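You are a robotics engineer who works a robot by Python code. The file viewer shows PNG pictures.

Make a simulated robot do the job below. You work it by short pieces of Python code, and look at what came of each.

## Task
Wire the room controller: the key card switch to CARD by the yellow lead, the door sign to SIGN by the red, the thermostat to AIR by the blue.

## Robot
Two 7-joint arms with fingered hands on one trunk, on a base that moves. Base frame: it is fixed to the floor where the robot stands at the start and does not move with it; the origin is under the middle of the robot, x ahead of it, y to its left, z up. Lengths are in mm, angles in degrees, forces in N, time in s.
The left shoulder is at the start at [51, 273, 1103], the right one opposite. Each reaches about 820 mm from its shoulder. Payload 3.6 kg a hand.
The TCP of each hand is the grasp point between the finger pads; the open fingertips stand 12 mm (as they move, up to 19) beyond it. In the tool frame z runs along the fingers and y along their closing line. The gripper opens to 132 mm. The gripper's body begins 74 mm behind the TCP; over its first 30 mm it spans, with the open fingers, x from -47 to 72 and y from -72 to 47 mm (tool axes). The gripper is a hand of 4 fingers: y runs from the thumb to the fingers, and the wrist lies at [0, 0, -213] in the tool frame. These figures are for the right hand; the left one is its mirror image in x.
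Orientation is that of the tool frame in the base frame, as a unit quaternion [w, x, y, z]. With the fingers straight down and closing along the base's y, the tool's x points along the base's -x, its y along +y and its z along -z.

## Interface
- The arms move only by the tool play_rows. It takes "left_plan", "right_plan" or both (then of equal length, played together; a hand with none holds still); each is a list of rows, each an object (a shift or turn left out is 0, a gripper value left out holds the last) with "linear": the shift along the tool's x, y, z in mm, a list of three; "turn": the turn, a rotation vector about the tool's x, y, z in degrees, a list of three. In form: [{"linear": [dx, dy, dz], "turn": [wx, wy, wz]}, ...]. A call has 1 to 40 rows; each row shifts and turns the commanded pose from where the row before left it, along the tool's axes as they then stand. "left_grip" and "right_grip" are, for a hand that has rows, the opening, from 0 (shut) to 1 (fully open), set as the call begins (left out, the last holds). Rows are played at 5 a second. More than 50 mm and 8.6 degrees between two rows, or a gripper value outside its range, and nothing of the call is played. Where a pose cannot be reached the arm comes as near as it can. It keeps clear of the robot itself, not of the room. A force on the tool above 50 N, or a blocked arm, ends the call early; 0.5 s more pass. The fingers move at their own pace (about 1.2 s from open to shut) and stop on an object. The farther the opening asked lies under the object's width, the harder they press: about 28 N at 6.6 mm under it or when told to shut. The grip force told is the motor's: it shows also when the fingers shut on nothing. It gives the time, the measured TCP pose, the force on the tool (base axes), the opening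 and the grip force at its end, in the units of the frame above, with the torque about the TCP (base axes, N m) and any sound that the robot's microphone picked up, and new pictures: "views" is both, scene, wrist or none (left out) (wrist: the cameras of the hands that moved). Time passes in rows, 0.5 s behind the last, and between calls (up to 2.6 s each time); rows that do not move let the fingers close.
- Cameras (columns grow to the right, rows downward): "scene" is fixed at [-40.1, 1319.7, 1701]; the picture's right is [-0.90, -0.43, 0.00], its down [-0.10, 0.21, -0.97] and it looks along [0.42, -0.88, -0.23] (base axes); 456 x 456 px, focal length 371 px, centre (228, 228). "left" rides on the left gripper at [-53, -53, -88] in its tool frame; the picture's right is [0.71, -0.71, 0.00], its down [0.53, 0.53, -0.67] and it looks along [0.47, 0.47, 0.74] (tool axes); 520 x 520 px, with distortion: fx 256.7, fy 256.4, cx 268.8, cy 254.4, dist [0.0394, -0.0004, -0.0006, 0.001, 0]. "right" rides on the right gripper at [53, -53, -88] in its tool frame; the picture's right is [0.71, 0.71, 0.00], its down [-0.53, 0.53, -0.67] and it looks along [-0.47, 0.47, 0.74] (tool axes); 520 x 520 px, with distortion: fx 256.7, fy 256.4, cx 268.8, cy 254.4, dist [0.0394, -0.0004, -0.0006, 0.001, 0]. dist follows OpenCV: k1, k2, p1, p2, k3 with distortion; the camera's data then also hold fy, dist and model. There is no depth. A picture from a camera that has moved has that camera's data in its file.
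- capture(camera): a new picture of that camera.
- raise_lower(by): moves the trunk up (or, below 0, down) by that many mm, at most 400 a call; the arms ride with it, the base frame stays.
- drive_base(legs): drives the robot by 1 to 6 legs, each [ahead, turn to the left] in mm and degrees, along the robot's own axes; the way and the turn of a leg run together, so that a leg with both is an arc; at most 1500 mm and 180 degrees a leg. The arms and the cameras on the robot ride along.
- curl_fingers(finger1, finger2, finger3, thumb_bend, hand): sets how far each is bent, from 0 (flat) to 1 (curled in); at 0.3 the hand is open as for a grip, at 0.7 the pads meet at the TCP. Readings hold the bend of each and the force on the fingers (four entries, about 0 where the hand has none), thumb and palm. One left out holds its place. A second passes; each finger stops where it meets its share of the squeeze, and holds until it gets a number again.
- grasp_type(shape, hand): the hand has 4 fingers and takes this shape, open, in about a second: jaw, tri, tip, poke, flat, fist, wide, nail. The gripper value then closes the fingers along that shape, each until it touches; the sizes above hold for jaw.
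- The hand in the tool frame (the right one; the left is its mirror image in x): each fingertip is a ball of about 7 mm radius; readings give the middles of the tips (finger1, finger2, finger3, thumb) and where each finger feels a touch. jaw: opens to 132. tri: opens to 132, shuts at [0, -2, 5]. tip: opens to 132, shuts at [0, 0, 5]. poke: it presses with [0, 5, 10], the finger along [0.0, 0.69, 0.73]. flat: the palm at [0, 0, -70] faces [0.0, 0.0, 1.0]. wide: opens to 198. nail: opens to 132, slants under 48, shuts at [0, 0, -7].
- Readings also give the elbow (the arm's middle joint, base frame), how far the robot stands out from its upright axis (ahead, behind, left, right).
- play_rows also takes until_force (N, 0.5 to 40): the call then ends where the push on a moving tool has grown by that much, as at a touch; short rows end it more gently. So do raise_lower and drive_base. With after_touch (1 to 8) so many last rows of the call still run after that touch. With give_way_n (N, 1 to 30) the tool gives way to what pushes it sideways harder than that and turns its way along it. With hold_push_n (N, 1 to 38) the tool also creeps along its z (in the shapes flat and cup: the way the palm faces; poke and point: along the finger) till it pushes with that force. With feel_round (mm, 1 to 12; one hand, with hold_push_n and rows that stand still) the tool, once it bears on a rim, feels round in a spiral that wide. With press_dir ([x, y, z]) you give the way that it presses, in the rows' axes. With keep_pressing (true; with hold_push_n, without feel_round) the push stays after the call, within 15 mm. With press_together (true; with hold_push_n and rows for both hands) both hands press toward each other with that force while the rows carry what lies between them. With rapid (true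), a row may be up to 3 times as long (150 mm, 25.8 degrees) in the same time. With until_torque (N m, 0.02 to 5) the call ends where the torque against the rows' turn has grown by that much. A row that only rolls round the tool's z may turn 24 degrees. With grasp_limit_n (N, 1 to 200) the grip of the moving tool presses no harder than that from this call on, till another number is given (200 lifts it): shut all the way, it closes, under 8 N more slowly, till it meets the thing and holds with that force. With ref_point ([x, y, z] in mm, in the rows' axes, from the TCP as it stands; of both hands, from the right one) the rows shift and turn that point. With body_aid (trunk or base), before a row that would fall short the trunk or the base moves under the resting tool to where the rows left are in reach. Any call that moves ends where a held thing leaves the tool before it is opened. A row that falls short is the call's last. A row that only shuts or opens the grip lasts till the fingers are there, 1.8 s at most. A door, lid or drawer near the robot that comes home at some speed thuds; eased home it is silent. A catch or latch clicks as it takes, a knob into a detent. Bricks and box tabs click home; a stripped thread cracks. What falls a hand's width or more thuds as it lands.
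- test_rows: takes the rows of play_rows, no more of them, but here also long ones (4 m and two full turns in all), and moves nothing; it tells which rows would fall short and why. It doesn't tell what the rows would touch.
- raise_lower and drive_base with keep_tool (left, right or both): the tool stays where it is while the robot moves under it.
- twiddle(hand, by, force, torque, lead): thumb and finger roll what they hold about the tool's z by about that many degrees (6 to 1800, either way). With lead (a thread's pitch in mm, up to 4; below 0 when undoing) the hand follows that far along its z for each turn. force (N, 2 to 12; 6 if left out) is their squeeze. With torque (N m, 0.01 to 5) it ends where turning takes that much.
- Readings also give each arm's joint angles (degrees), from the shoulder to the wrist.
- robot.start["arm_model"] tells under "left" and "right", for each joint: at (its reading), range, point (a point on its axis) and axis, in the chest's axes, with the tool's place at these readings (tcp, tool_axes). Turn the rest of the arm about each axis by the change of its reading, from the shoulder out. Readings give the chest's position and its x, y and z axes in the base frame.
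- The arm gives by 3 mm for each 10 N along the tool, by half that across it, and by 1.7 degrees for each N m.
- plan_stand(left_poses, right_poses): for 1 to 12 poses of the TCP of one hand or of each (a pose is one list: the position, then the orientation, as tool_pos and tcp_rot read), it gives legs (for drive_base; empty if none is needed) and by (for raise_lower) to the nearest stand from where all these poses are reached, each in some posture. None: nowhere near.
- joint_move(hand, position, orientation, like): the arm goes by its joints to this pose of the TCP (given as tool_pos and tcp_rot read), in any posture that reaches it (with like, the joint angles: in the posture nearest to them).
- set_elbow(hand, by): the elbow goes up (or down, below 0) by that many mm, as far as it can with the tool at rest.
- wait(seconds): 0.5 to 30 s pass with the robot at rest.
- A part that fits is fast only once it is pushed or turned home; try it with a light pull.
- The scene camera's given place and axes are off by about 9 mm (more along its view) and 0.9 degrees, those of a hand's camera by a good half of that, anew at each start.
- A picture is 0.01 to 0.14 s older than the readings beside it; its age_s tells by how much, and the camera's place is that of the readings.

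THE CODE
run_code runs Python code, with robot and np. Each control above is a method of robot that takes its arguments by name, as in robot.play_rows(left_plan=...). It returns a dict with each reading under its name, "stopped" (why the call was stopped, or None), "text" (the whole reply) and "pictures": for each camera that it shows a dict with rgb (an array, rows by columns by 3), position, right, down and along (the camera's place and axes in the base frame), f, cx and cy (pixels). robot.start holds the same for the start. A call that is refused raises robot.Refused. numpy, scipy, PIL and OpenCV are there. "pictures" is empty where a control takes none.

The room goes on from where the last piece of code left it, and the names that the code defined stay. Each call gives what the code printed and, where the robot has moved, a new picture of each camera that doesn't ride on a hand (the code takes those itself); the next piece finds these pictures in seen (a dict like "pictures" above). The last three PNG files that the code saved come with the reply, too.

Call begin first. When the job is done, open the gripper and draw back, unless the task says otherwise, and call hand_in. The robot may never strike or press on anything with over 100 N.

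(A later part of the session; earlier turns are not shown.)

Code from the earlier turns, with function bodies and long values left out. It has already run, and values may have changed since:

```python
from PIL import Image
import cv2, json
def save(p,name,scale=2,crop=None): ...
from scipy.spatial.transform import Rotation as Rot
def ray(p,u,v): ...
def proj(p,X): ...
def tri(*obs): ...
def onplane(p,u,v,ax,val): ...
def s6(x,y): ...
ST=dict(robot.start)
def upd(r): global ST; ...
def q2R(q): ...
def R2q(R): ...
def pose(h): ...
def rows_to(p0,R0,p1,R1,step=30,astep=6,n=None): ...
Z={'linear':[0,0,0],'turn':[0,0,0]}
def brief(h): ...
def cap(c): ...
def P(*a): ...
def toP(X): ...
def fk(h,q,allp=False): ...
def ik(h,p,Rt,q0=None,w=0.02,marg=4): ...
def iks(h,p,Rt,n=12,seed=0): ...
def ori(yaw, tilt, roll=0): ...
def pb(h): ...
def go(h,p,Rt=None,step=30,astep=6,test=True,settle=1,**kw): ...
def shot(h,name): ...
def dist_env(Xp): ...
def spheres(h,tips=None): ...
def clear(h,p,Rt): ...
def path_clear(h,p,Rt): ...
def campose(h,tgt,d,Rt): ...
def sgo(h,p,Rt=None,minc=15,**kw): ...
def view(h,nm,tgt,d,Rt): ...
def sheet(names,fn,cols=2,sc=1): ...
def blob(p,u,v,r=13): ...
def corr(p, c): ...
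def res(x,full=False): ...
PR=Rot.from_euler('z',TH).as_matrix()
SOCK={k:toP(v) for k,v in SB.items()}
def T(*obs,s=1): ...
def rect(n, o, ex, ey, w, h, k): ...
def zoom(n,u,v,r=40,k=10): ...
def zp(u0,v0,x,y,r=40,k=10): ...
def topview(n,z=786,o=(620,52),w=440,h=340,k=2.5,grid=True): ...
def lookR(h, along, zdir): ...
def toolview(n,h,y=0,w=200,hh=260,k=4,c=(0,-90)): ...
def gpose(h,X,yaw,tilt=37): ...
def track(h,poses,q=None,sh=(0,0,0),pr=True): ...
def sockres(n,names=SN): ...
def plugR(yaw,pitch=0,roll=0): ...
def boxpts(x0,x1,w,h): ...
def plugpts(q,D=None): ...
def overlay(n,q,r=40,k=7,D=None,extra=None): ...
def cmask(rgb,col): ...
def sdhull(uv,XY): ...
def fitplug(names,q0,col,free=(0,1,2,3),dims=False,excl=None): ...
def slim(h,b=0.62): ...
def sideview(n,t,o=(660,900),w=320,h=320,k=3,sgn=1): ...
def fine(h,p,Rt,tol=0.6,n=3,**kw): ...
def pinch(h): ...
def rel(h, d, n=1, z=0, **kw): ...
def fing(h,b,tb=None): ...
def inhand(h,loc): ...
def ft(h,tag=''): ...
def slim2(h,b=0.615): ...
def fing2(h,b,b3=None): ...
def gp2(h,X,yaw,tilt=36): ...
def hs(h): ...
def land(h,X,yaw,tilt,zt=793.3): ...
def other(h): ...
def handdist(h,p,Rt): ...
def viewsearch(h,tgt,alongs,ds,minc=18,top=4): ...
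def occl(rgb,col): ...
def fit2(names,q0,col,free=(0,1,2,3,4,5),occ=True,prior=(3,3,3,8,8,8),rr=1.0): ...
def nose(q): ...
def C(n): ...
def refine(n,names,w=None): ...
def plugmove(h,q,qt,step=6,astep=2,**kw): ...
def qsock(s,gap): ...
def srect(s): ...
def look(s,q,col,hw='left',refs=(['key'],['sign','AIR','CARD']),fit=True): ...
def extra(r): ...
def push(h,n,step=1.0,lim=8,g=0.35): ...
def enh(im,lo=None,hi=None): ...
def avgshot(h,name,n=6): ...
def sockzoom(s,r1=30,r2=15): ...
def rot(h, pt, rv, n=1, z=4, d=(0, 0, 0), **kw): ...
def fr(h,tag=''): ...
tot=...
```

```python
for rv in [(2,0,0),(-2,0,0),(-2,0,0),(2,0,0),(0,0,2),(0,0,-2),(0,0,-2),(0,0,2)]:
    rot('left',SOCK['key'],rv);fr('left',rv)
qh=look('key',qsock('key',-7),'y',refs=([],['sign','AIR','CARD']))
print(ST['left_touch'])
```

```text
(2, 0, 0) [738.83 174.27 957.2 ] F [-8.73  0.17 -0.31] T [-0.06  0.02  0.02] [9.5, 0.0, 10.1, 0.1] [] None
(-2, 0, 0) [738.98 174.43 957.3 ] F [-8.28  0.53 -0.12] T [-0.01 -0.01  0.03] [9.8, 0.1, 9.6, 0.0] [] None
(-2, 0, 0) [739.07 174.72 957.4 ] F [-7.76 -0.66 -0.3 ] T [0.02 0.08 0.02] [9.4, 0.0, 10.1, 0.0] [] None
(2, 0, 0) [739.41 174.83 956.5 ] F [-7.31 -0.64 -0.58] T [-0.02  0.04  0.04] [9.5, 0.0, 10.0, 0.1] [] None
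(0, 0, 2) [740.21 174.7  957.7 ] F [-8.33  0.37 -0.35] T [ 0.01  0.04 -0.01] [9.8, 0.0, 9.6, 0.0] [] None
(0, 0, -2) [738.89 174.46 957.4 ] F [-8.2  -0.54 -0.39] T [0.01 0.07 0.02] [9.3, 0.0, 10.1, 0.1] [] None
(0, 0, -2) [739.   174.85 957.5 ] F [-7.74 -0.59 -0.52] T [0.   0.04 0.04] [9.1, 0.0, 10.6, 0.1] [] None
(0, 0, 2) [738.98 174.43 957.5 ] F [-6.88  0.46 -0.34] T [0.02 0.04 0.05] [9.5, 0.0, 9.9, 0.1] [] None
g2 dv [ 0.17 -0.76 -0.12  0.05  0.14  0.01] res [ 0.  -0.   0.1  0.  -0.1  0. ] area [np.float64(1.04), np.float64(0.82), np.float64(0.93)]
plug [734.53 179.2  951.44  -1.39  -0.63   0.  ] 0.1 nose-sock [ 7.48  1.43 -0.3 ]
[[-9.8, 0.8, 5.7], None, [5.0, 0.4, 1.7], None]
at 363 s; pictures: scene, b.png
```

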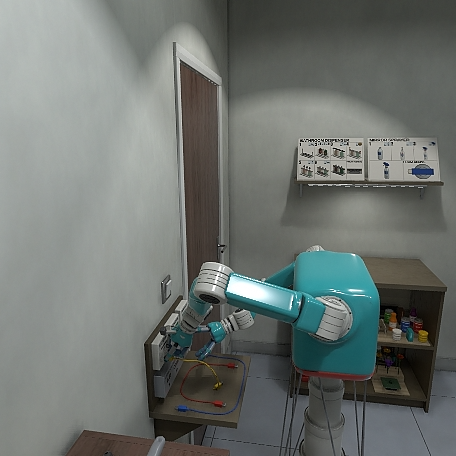

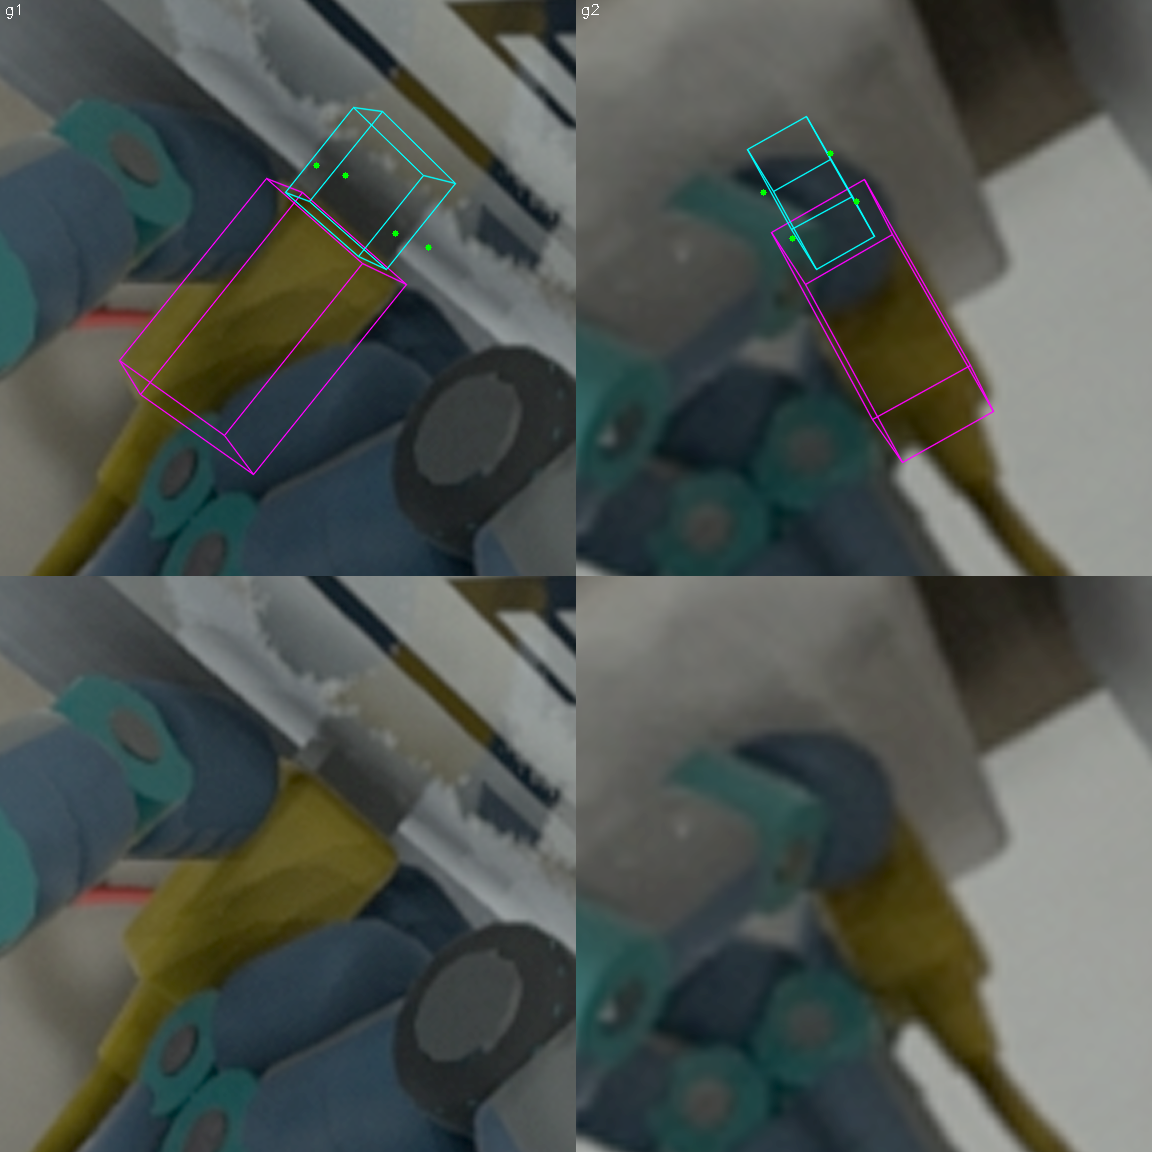

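```python
for i in range(8):
    r=rel('left',(-1,0,0),1,3);fr('left')
    if toP(r['left_mean force'])[0]>-0.9: break
fing2('left',0.62);hs('left')
qh=look('key',qh,'y',refs=([],['sign','AIR','CARD']))
Image.open('b.png').save('a.png')
c=inhand('left',(0,0,4.5));print(c)
rel('left',(711-c[0],0,951.7-c[2]),6,3,until_force=3);fr('left')
qh=look('key',qh,'y',refs=(['sign'],['sign','AIR','CARD']));print(inhand('left',(0,0,4.5)))
```

```text
[738.98 174.43 957.5 ] F [-6.65 -0.52 -0.21] T [-0.01  0.03  0.  ] [9.5, 0.1, 9.9, 0.0] [] None
 [738.79 174.49 957.5 ] F [-4.98 -0.27 -1.01] T [-0.01  0.03  0.01] [9.4, 0.0, 9.8, 0.1] [] None
 [738.57 174.45 957.7 ] F [-3.18 -0.43 -0.36] T [-0.01  0.    0.  ] [9.1, 0.1, 9.3, 0.0] [] None
 [738.47 174.48 957.7 ] F [-2.77 -0.35 -0.2 ] T [0.03 0.05 0.  ] [9.0, 0.1, 9.3, 0.1] [] None
 [738.55 174.04 956.5 ] F [-0.86  0.02 -0.63] T [0.02 0.05 0.03] [9.0, 0.1, 8.8, 0.0] [] None
left P [738.62 173.91 956.7 ] F [ 0.1  -0.03  0.  ] tips [-21.8, -0.4, 4.6] [21.3, 0.0, 4.7] ff [0.0, 0.1, 0.1, 0.0, 0.1, 0.0] bend [0.61, 0.87, 0.62, 1.0] gf 0.0 None
g2 dv [-0.21 -0.16  1.03 -0.11  0.01  0.01] res [ 0.  -0.   0.1 -0.  -0.1  0. ] area [np.float64(1.04), np.float64(0.82), np.float64(0.93)]
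plug [735.38 178.16 951.28  -3.28  -3.66   0.  ] 0.22 nose-sock [ 8.25 -0.45 -1.8 ]
[741.   174.23 952.89]
 [708.36 174.03 956.  ] F [-0.4   0.01 -0.07] T [ 0.01 -0.01 -0.01] [0.0, 0.0, 0.0, 0.1] [] None
g1 dv [ 0.03  0.14 -0.05 -0.03  0.01  0.02] res [0. 0.] area [np.float64(0.94)]
g2 dv [-0.35 -0.12  1.   -0.09  0.04  0.03] res [ 0.  -0.   0.2 -0.  -0.1  0.1] area [np.float64(1.04), np.float64(0.88), np.float64(0.93)]
plug [734.88 178.5  951.2   -2.41   0.16   0.  ] 0.19 nose-sock [ 7.83  0.28 -0.18]
[710.74 174.35 952.19]
at 371 s; pictures: scene, a.png, b.png
```

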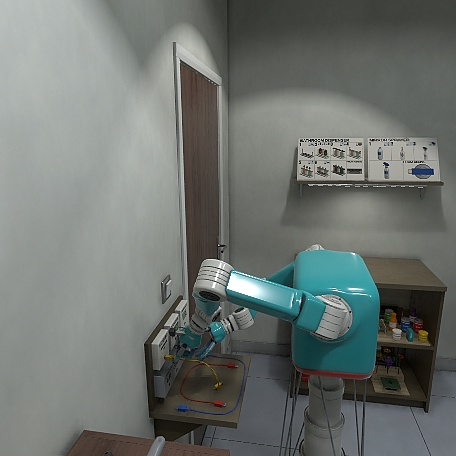

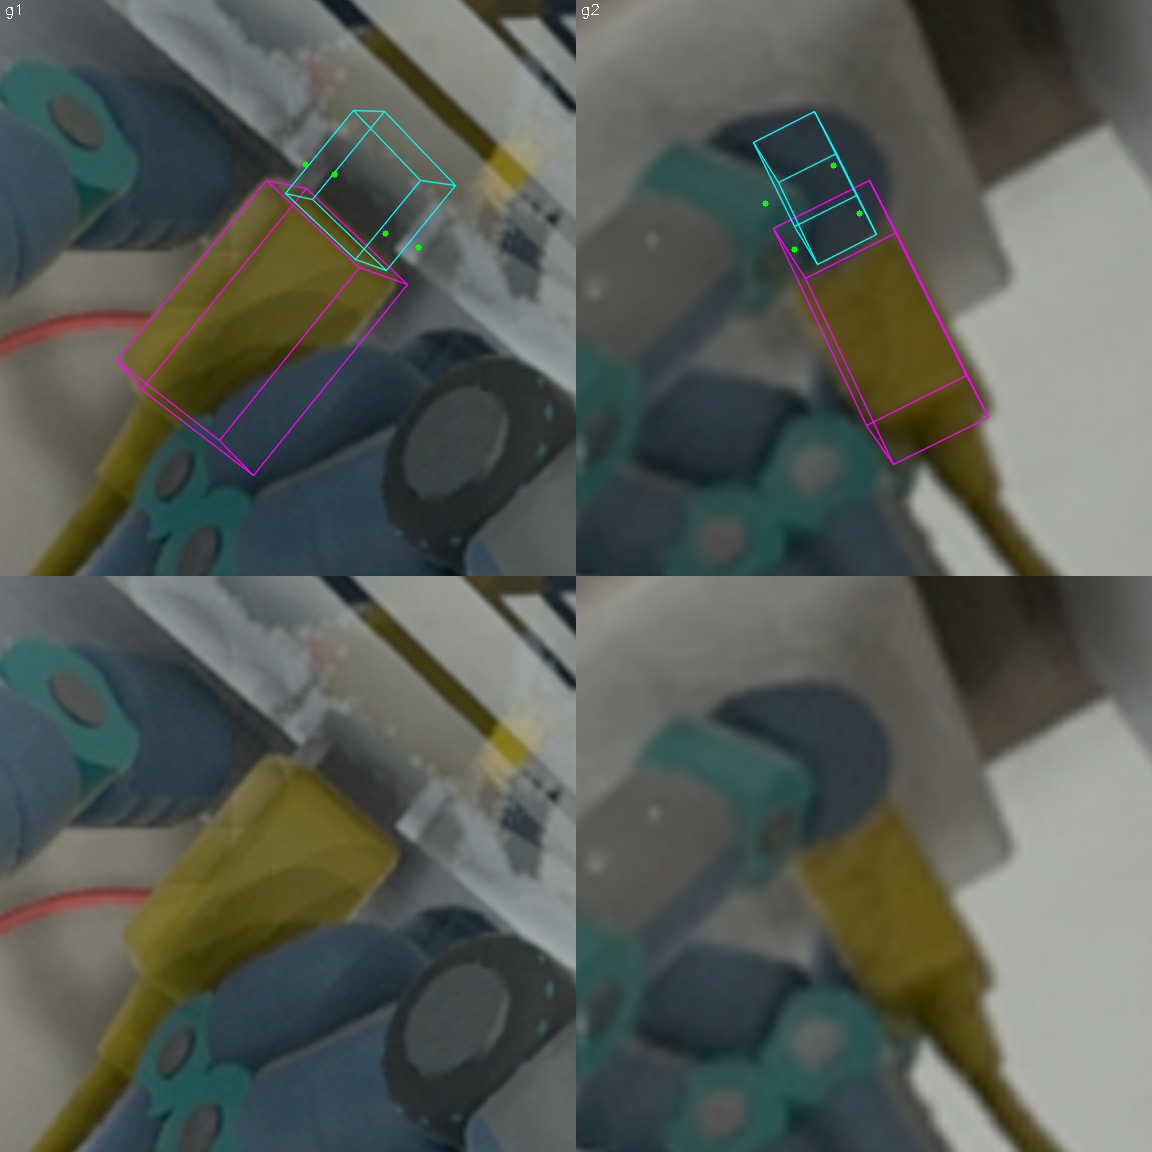

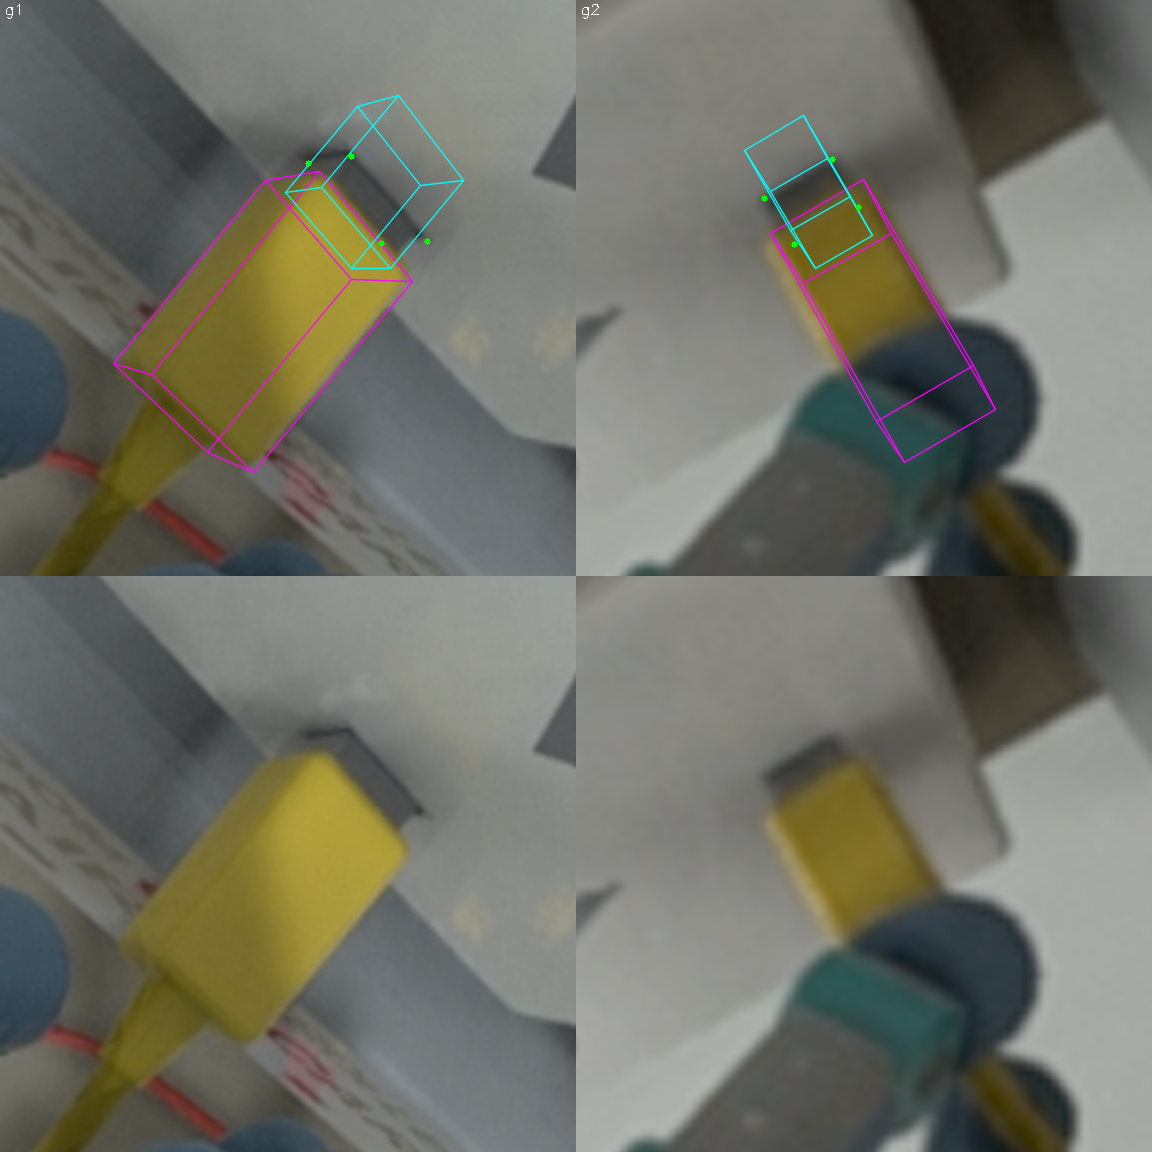

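```python
rel('left',(0,3,0),1,2)
fing2('left',0.69);hs('left')
def push(h,n,step=1.0,lim=8,g=0.35,stopclick=True):
    r=upd(robot.play_rows(**{h+'_plan':[Z]*3}));F=toP(r[h+'_mean force'])
    for i in range(n):
        lat=np.clip(np.where(np.abs(F[1:])>0.4,F[1:]*g,0),-.6,.6)
        r=rel(h,(step,lat[0],lat[1]),1,4)
        F=toP(r[h+'_mean force']);t=r[h+'_fingertips'];print(i,toP(r[h+'_tool_pos']),'F',F,r[h+'_finger forces'][:4],t[0][0],t[2][0],extra(r),r['stopped'])
        if np.linalg.norm(F)>lim or r['stopped'] or (extra(r) and stopclick): break
    return r
r=push('left',22,1.3,19,g=0.2)
qh=look('key',qh+[3,0,0,0,0,0],'y',refs=(['sign'],['sign','AIR','CARD']))
```

```text
left P [707.1  178.67 955.6 ] F [-0.01  0.32  1.5 ] tips [-9.6, 0.0, 6.3] [8.7, 0.1, 5.2] ff [0.2, 0.0, 0.3, 0.1, 0.0, 0.0] bend [0.68, 0.87, 0.68, 1.0] gf 0.2 None
0 [708.16 177.63 956.4 ] F [-1.2   0.12 -0.14] [1.3, 0.1, 1.3, 0.0] -6.9 9.1 [] None
1 [708.47 177.65 955.6 ] F [-2.56  0.11 -0.34] [1.6, 0.1, 1.5, 0.0] -6.9 9.4 [] None
2 [710.56 176.94 955.2 ] F [-3.2   0.18  0.36] [1.9, 0.0, 2.1, 0.0] -7.0 9.4 [] None
3 [710.48 178.11 954.9 ] F [-3.48 -0.65 -0.43] [1.4, 0.1, 2.7, 0.0] -9.6 6.6 [] stopped in row 5 (left hand): the held thing left the tool; the commanded pose is now the measured one
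g1 dv [-0.17  0.52  0.02 -0.09 -0.03  0.07] res [-0.  0.] area [np.float64(0.9)]
g2 dv [-0.32 -0.02  1.02 -0.07  0.04  0.02] res [ 0.  -0.   0.2 -0.1 -0.1  0.1] area [np.float64(1.03), np.float64(0.84), np.float64(0.93)]
plug [734.38 177.89 951.87  -2.89   0.25   0.  ] 0.23 nose-sock [ 7.31 -0.55  0.52]
at 379 s; pictures: scene, b.png
```

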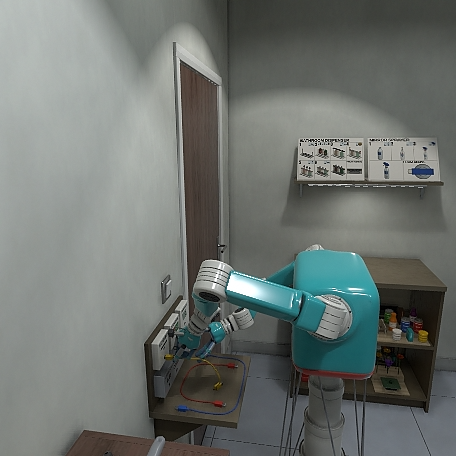

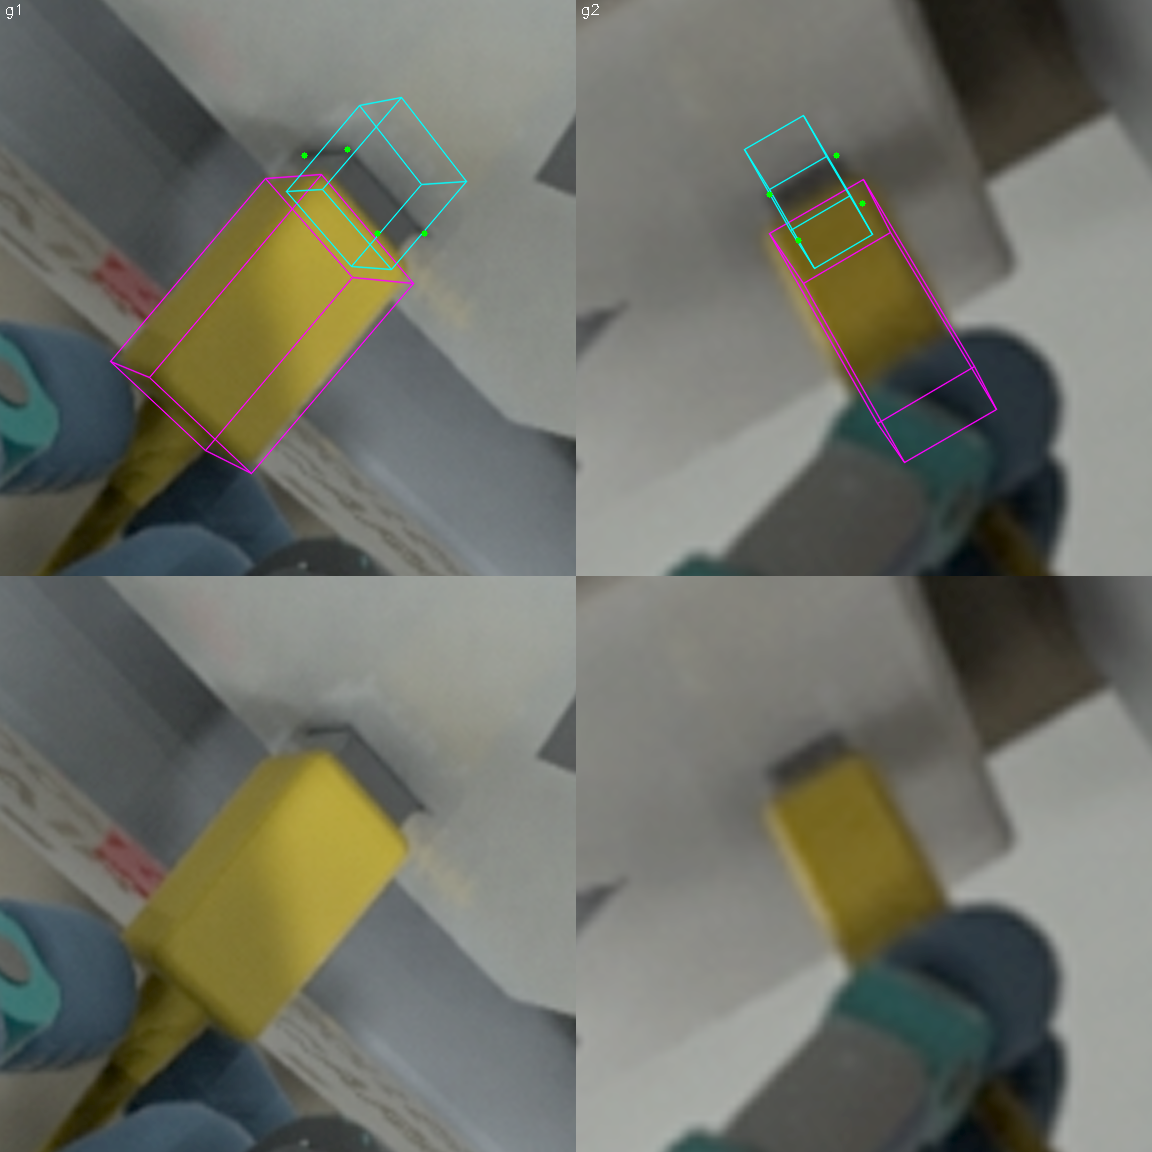

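```python
r=push('left',20,1.3,19,g=0.2);print(ST.get('left_touch'))
qh=look('key',qh+[3,0,0,0,0,0],'y',refs=(['sign'],['sign','AIR','CARD']))
```

```text
0 [711.24 176.43 954.2 ] F [-1.36 -0.11 -0.17] [0.5, 0.0, 2.4, 0.1] -8.6 9.1 [] None
1 [711.72 176.29 953.1 ] F [-3.66 -0.4  -0.03] [1.2, 0.0, 5.0, 0.0] -10.5 5.1 [] None
2 [712.07 176.4  952.9 ] F [-5.4  -2.04  0.1 ] [1.2, 0.0, 6.6, 0.1] -12.0 4.5 [] None
3 [712.65 175.92 953.4 ] F [-6.41  0.98 -0.01] [2.2, 0.1, 4.1, 0.1] -6.6 10.1 [] None
4 [713.59 176.27 953.1 ] F [-7.91  0.76  0.26] [3.3, 0.1, 7.0, 0.0] -6.0 11.1 [] None
5 [713.73 176.02 952.6 ] F [-10.91  -0.08  -0.33] [4.7, 0.0, 8.1, 0.1] -6.0 11.1 [] None
6 [714.65 176.69 953.8 ] F [-11.57  -1.05  -0.14] [4.3, 0.0, 9.3, 0.0] -7.2 6.4 ['heard: snap'] None
[[-5.4, -3.3, 7.6], None, [5.2, -4.4, 6.9], None]
g1 dv [-0.25  0.67  0.03 -0.11 -0.05  0.08] res [-0.  0.] area [np.float64(0.92)]
g2 dv [ 0.29 -0.5  -0.26  0.05  0.15  0.09] res [-0.  -0.   0.1 -0.  -0.   0. ] area [np.float64(1.03), np.float64(0.83), np.float64(0.94)]
plug [737.29 177.51 951.59  -1.24  -0.35   0.  ] 0.18 nose-sock [10.24 -0.2  -0.02]
at 390 s; pictures: scene, b.png
```

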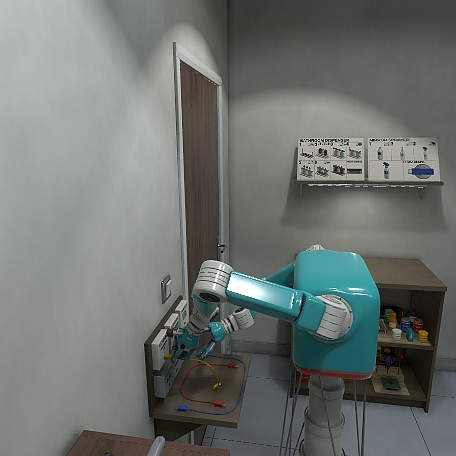

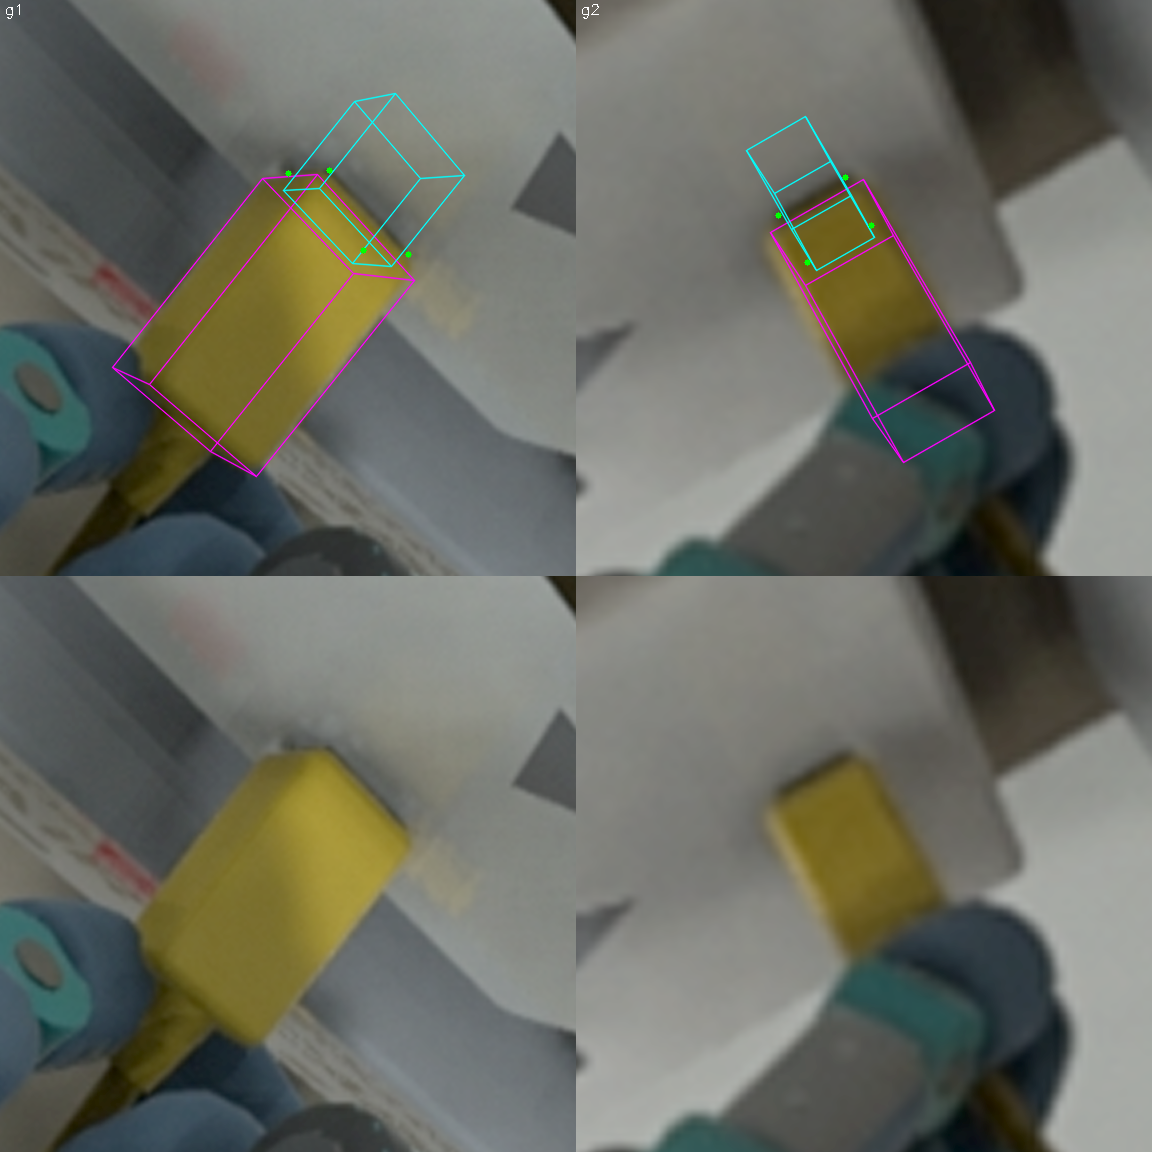

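```python
r=push('left',6,1.3,18,g=0.15,stopclick=False)
qh=look('key',qh,'y',refs=(['sign'],['sign','AIR','CARD']))
```

```text
0 [717.86 176.28 953.2 ] F [-9.21 -1.28  0.08] [4.6, 0.0, 9.6, 0.1] -7.6 6.4 [] None
1 [718.   176.03 953.4 ] F [-11.26  -1.1    0.27] [5.9, 0.1, 10.2, 0.1] -7.6 6.4 [] None
2 [718.16 175.88 953.3 ] F [-12.9   -0.63   0.3 ] [6.7, 0.0, 11.1, 0.0] -7.6 6.4 [] None
3 [717.44 177.34 954.8 ] F [-14.17   1.87   0.03] [9.5, 0.0, 9.9, 0.0] -5.9 8.3 [] None
4 [717.73 177.26 953.3 ] F [-16.8   -0.28  -0.41] [8.3, 0.0, 12.7, 0.1] -7.0 6.9 [] None
5 [717.86 177.01 953.1 ] F [-19.95   0.38  -0.11] [9.8, 0.0, 14.3, 0.1] -7.0 6.9 [] None
g1 dv [ 0.35  0.46 -0.36 -0.09  0.11  0.04] res [0. 0.] area [np.float64(0.93)]
g2 dv [ 0.19  0.08  0.11 -0.05  0.11  0.13] res [-0.  -0.   0.1 -0.  -0.   0.1] area [np.float64(1.04), np.float64(0.83), np.float64(0.94)]
plug [738.5  178.07 951.1   -0.3    0.89   0.  ] 0.18 nose-sock [11.46  0.78  0.04]
at 398 s; pictures: scene, b.png
```

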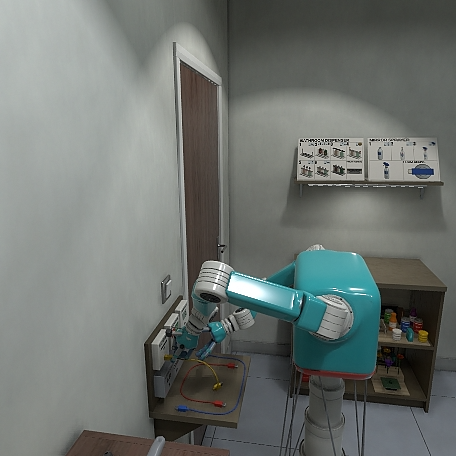

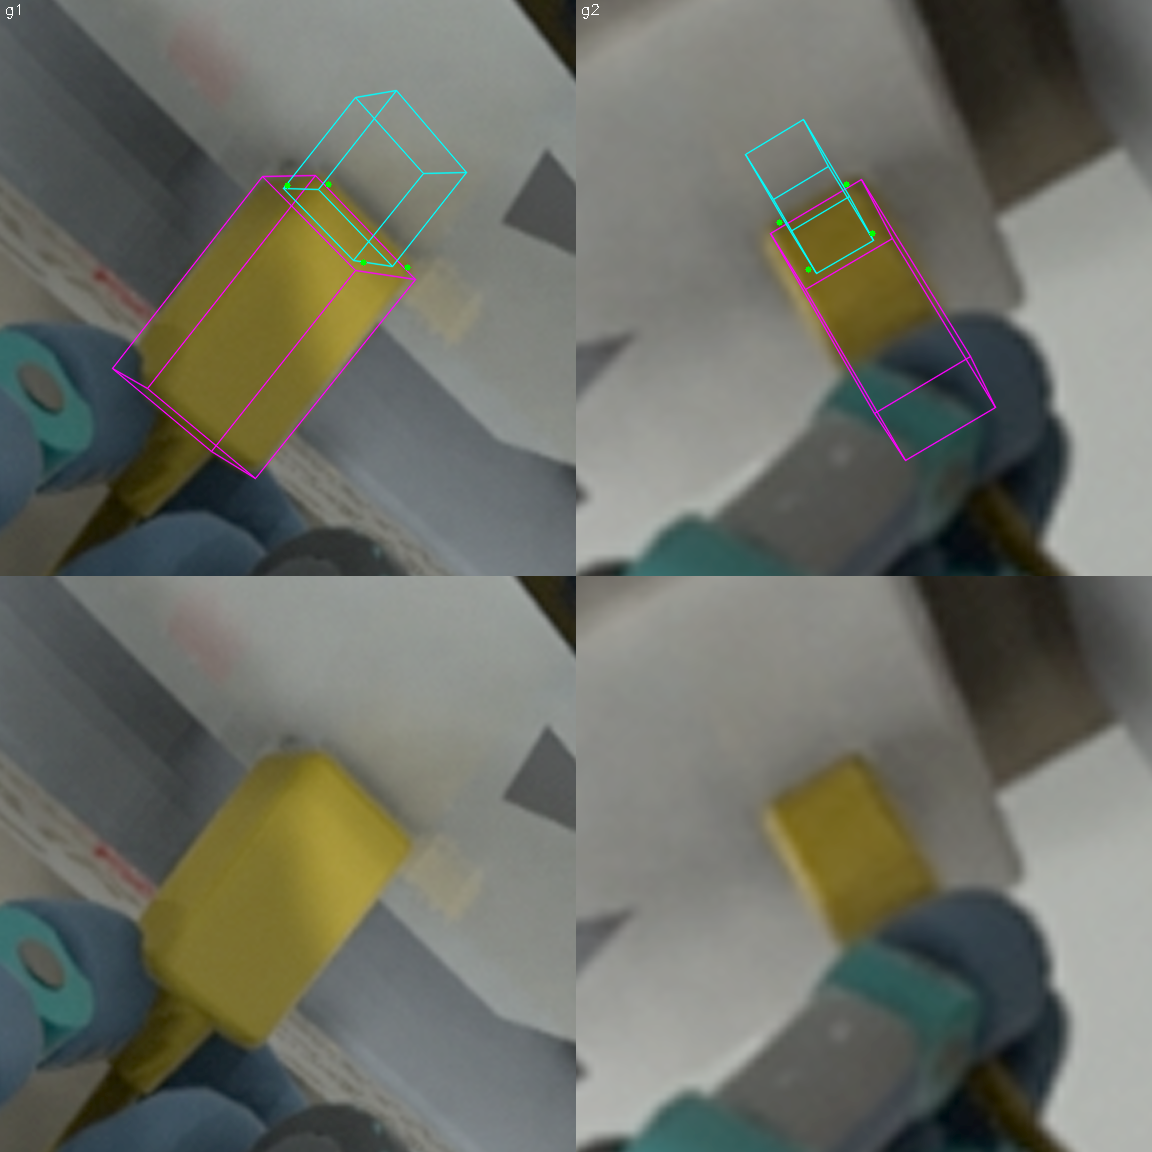

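```python
def leave(h,back=13):
    rel(h,(-back,0,0),4,2);fr(h)
    fing2(h,0.6);rel(h,(-8,0,25),3,1);fr(h)
leave('left')
qh=look('key',qh,'y',refs=(['sign'],['sign','AIR','CARD']))
sgo('right',P(600,-90,960),ori(20,20));pb('right')
go('left',*gp2('left',(620,230,1030),-10,20));pb('left')
sgo('right',P(570,10,900),ori(20,5),settle=2);pb('right')
shot('right','h1');shot('left','h2');sheet(['h1','h2'],'a.png',2,1.5);save(cap('scene'),'s.png',6,(130,280,270,430))
```

```text
[715.46 177.7  952.9 ] F [ 0.71  1.16 -0.92] T [-0.01  0.01  0.03] [1.4, 0.0, 1.1, 0.0] [] stopped in row 6 (left hand): the held thing left the tool; the commanded pose is now the measured one
 [707.95 176.55 979.3 ] F [ 0.25  0.28 -0.04] T [ 0.02 -0.01  0.  ] [0.1, 0.1, 0.0, 0.1] [] None
g1 dv [-0.35  0.3   0.16 -0.05 -0.09  0.05] res [-0.  0.] area [np.float64(0.95)]
g2 dv [-0.56 -0.32  0.11  0.01 -0.05 -0.  ] res [-0.  -0.   0.1 -0.  -0.1  0. ] area [np.float64(1.04), np.float64(0.82), np.float64(0.94)]
plug [738.99 177.53 951.59  -0.36  -1.26   0.  ] 0.17 nose-sock [11.94  0.21 -0.43]
right P [596.51 -89.97 960.6 ] z [0.32, 0.12, -0.94] x [-0.88, -0.32, -0.34] F [ 0.4  -0.43  0.9 ] w 131.0 J [51, 40, -46, 125, 54, -101, -34] elb [ 459. -381. 1064.] None
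left P [ 618.74  232.68 1033.5 ] z [0.34, -0.06, -0.94] x [-0.17, -0.99, -0.0] F [-0.47 -0.18 -0.4 ] w 39.7 J [122, 60, -118, 126, 86, -49, -100] elb [ 453.  471. 1391.] None
right P [568.94   7.86 899.1 ] z [0.09, 0.03, -1.0] x [-0.94, -0.34, -0.09] F [1.17 0.81 0.1 ] w 131.0 J [60, 23, -62, 106, 61, -100, -26] elb [ 500. -277. 1067.] None
at 407 s; pictures: scene, b.png, a.png, s.png
```

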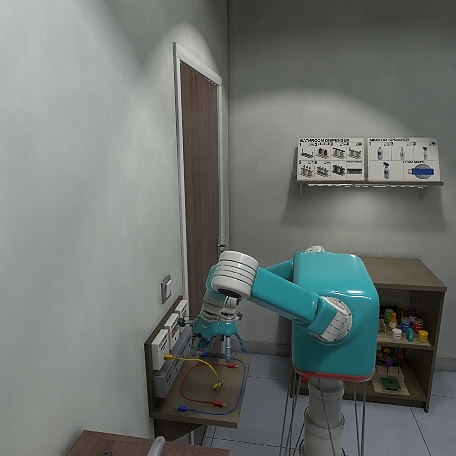

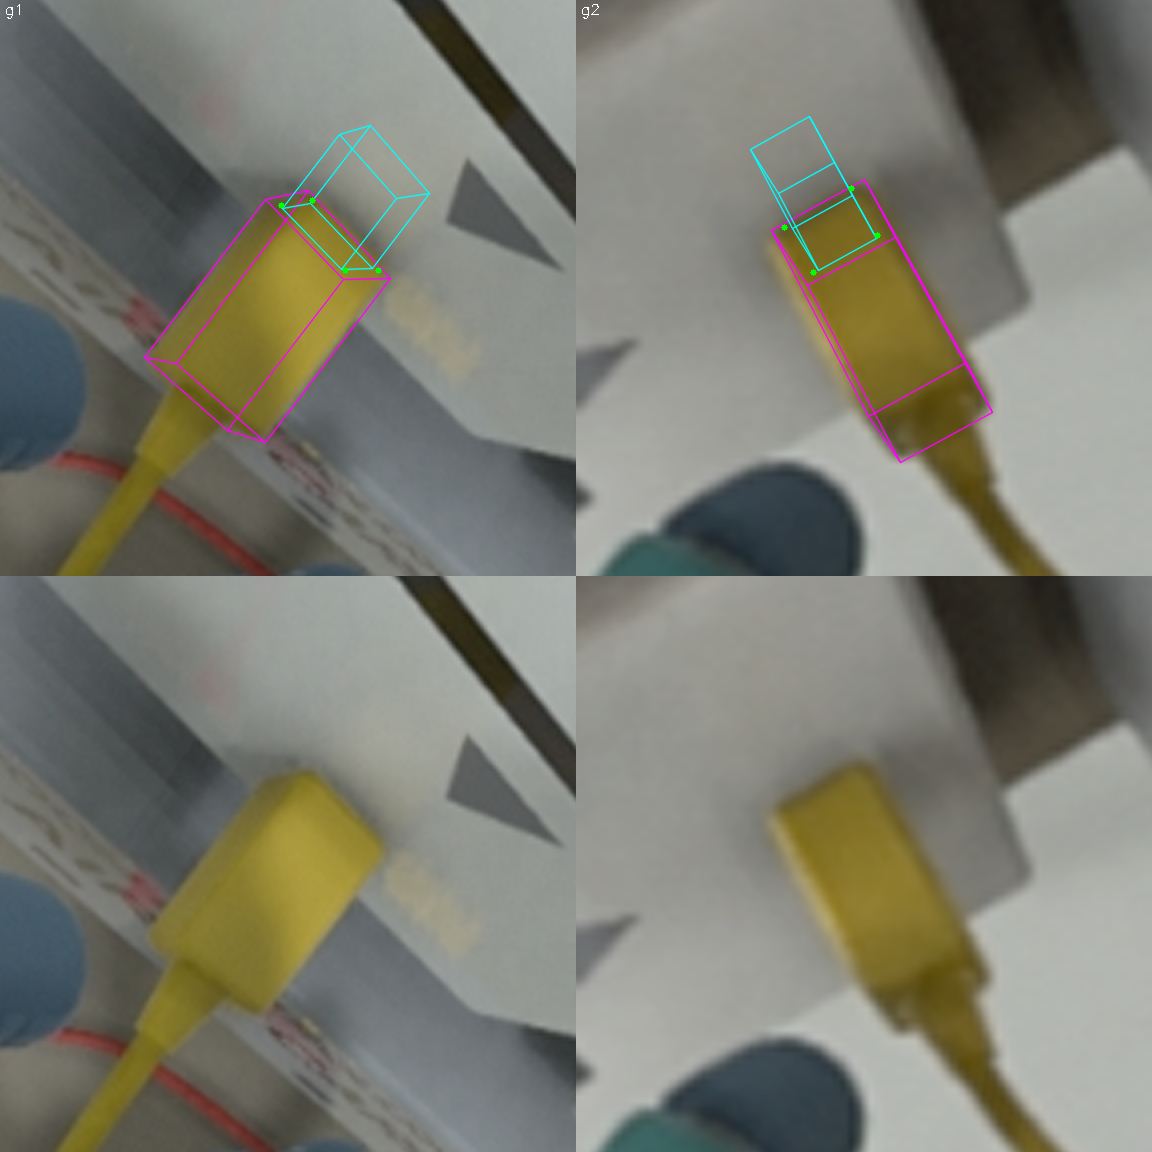

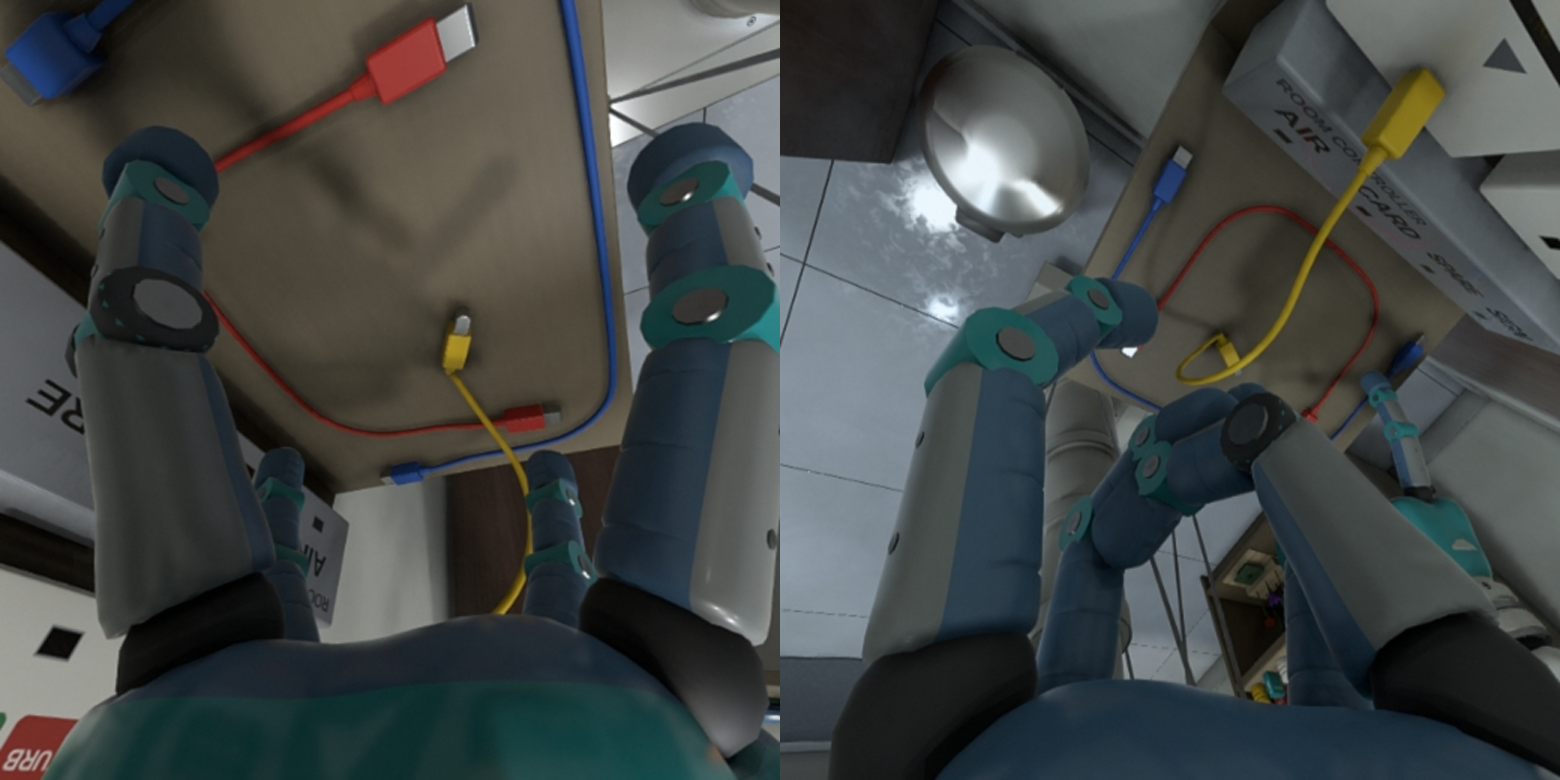

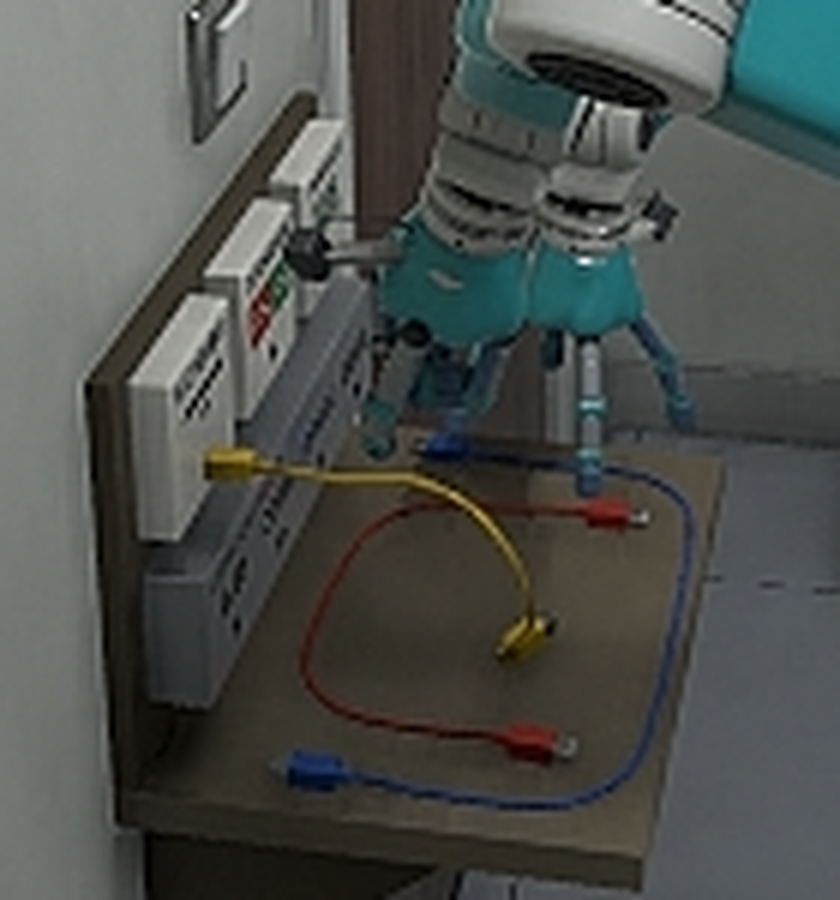

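```python
X,e=T(('h1',457/1.5,349/1.5),('h2',(1227-780)/1.5,352/1.5));print(X,e)
sgo('right',P(580,20,850),ori(20,0),settle=2);shot('right','h3')
sgo('right',P(540,35,870),ori(-20,10),settle=2);shot('right','h4');pb('right')
sgo('right',P(600,20,870),ori(70,10),settle=2);shot('right','h5');pb('right')
Image.fromarray(np.vstack([np.hstack([enh(zoom(n,*proj(C(n),P(X))[0],50,6)) for n in l]) for l in [['h1','h3'],['h4','h5']]])).save('a.png')
```

```text
[584.03  93.47 790.7 ] [0.8, 0.8]
right P [540.54  34.2  870.2 ] z [0.17, -0.06, -0.98] x [-0.93, 0.33, -0.18] F [-0.23  0.28 -0.2 ] w 131.0 J [62, 17, -71, 106, 54, -101, 23] elb [ 502. -239. 1060.] None
right P [599.65  19.37 870.2 ] z [0.05, 0.16, -0.99] x [-0.34, -0.93, -0.17] F [0.11 0.38 0.5 ] w 131.0 J [70, 29, -77, 98, 72, -74, -78] elb [ 514. -293. 1121.] None
at 413 s; pictures: scene, a.png
```

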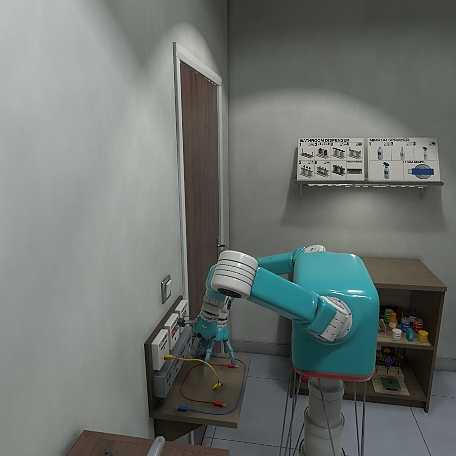

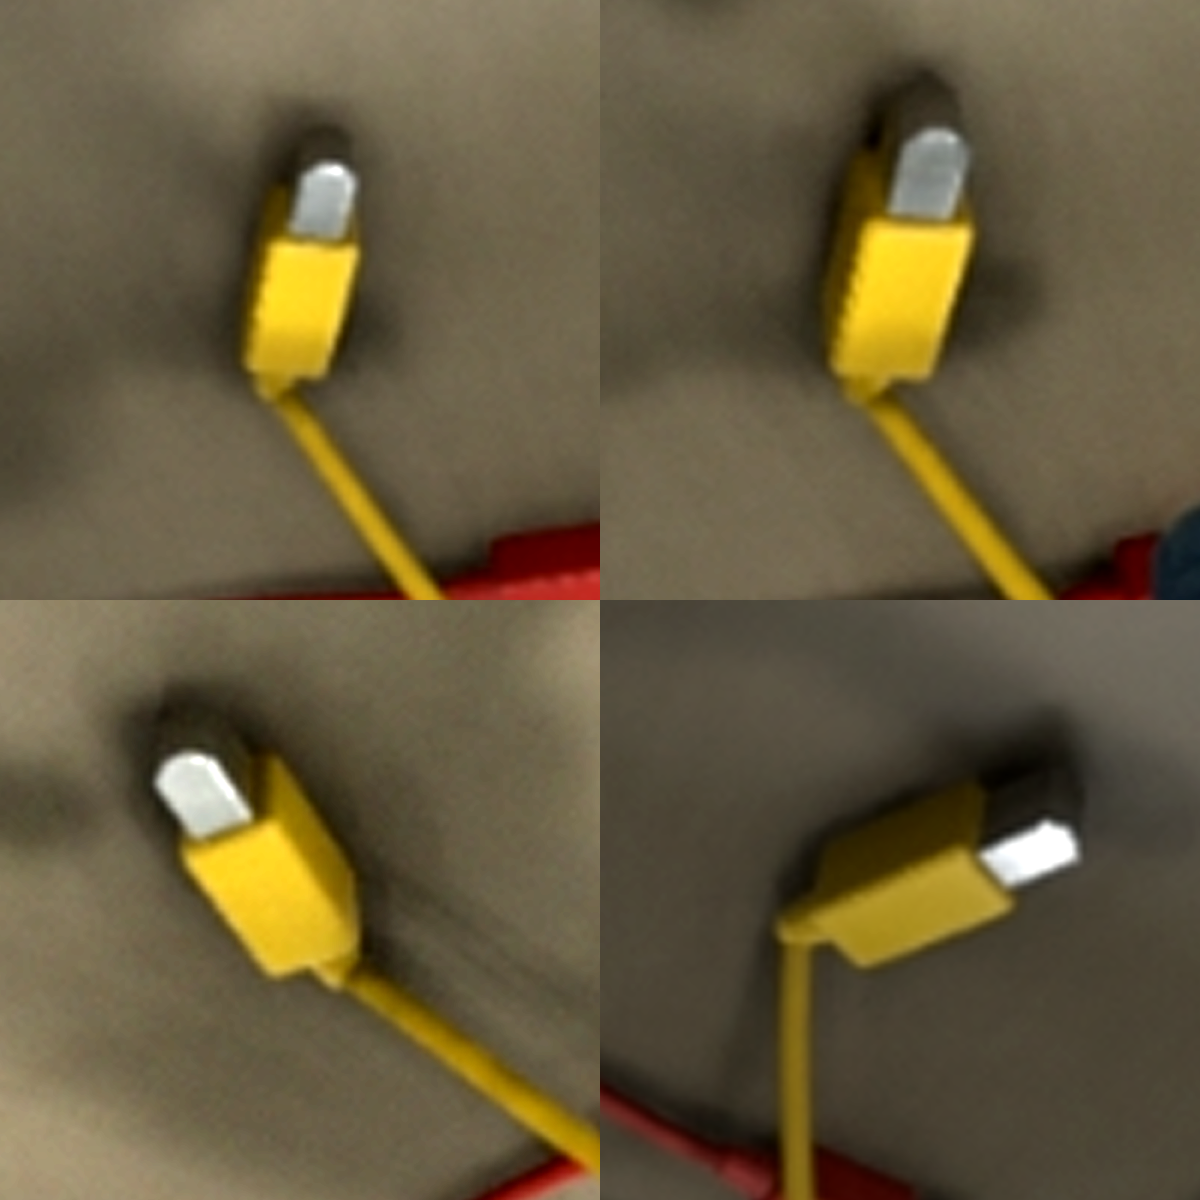

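```python
qB=np.array([584,93.5,788.7,-115,0,90.])
qB,e=fit2(['h1','h3','h4','h5'],qB,'y',free=(0,1,2,3),occ=False,prior=(5,5,2,20,8,8));qB,e=fit2(['h1','h3','h4','h5'],qB,'y',free=(0,1,2,3),occ=False);print(qB,e)
Image.fromarray(np.hstack([overlay(n,qB,40,5) for n in ['h1','h3','h4','h5']])).save('a.png')
S=shot('scene','s1')
def trace(names,col,lo,hi,step=4,minv=2):
    g=np.stack(np.meshgrid(*[np.arange(a,b,step) for a,b in zip(lo,hi)],indexing='ij'),-1).reshape(-1,3).astype(float);ok=np.zeros(len(g));bad=np.zeros(len(g))
    for n in names:
        p=C(n);m=cv2.dilate((cmask(p['rgb'],col)>.5).astype(np.uint8),np.ones((5,5),np.uint8));uv=np.round(proj(p,g@PR.T)).astype(int)
        ins=(uv>=0).all(1)&(uv<m.shape[0]).all(1)&(((g@PR.T-p['position'])@p['along'])>20);v=np.zeros(len(g),bool);v[ins]=m[uv[ins,1],uv[ins,0]]>0;ok+=v
    return g[ok>=minv]
g=trace(['h1','h2','h3','h4','h5'],'y',(500,40,784),(760,240,980),3,4)
for z in range(790,960,15):
    s=g[(g[:,2]>=z)&(g[:,2]<z+15)]
    if len(s): print(z,len(s),s.min(0)[:2],s.max(0)[:2])
sheet(['h3','h4','h5','h2'],'b.png',2,1.3)
```

```text
[ 582.89   89.32  788.63 -121.18    0.     90.  ] 0.22323611241363103
790 532 [569.  67.] [599. 136.]
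805 304 [572.  70.] [758. 145.]
820 111 [569. 106.] [587. 154.]
835 33 [566. 127.] [575. 151.]
at 413 s; pictures: a.png, b.png
```

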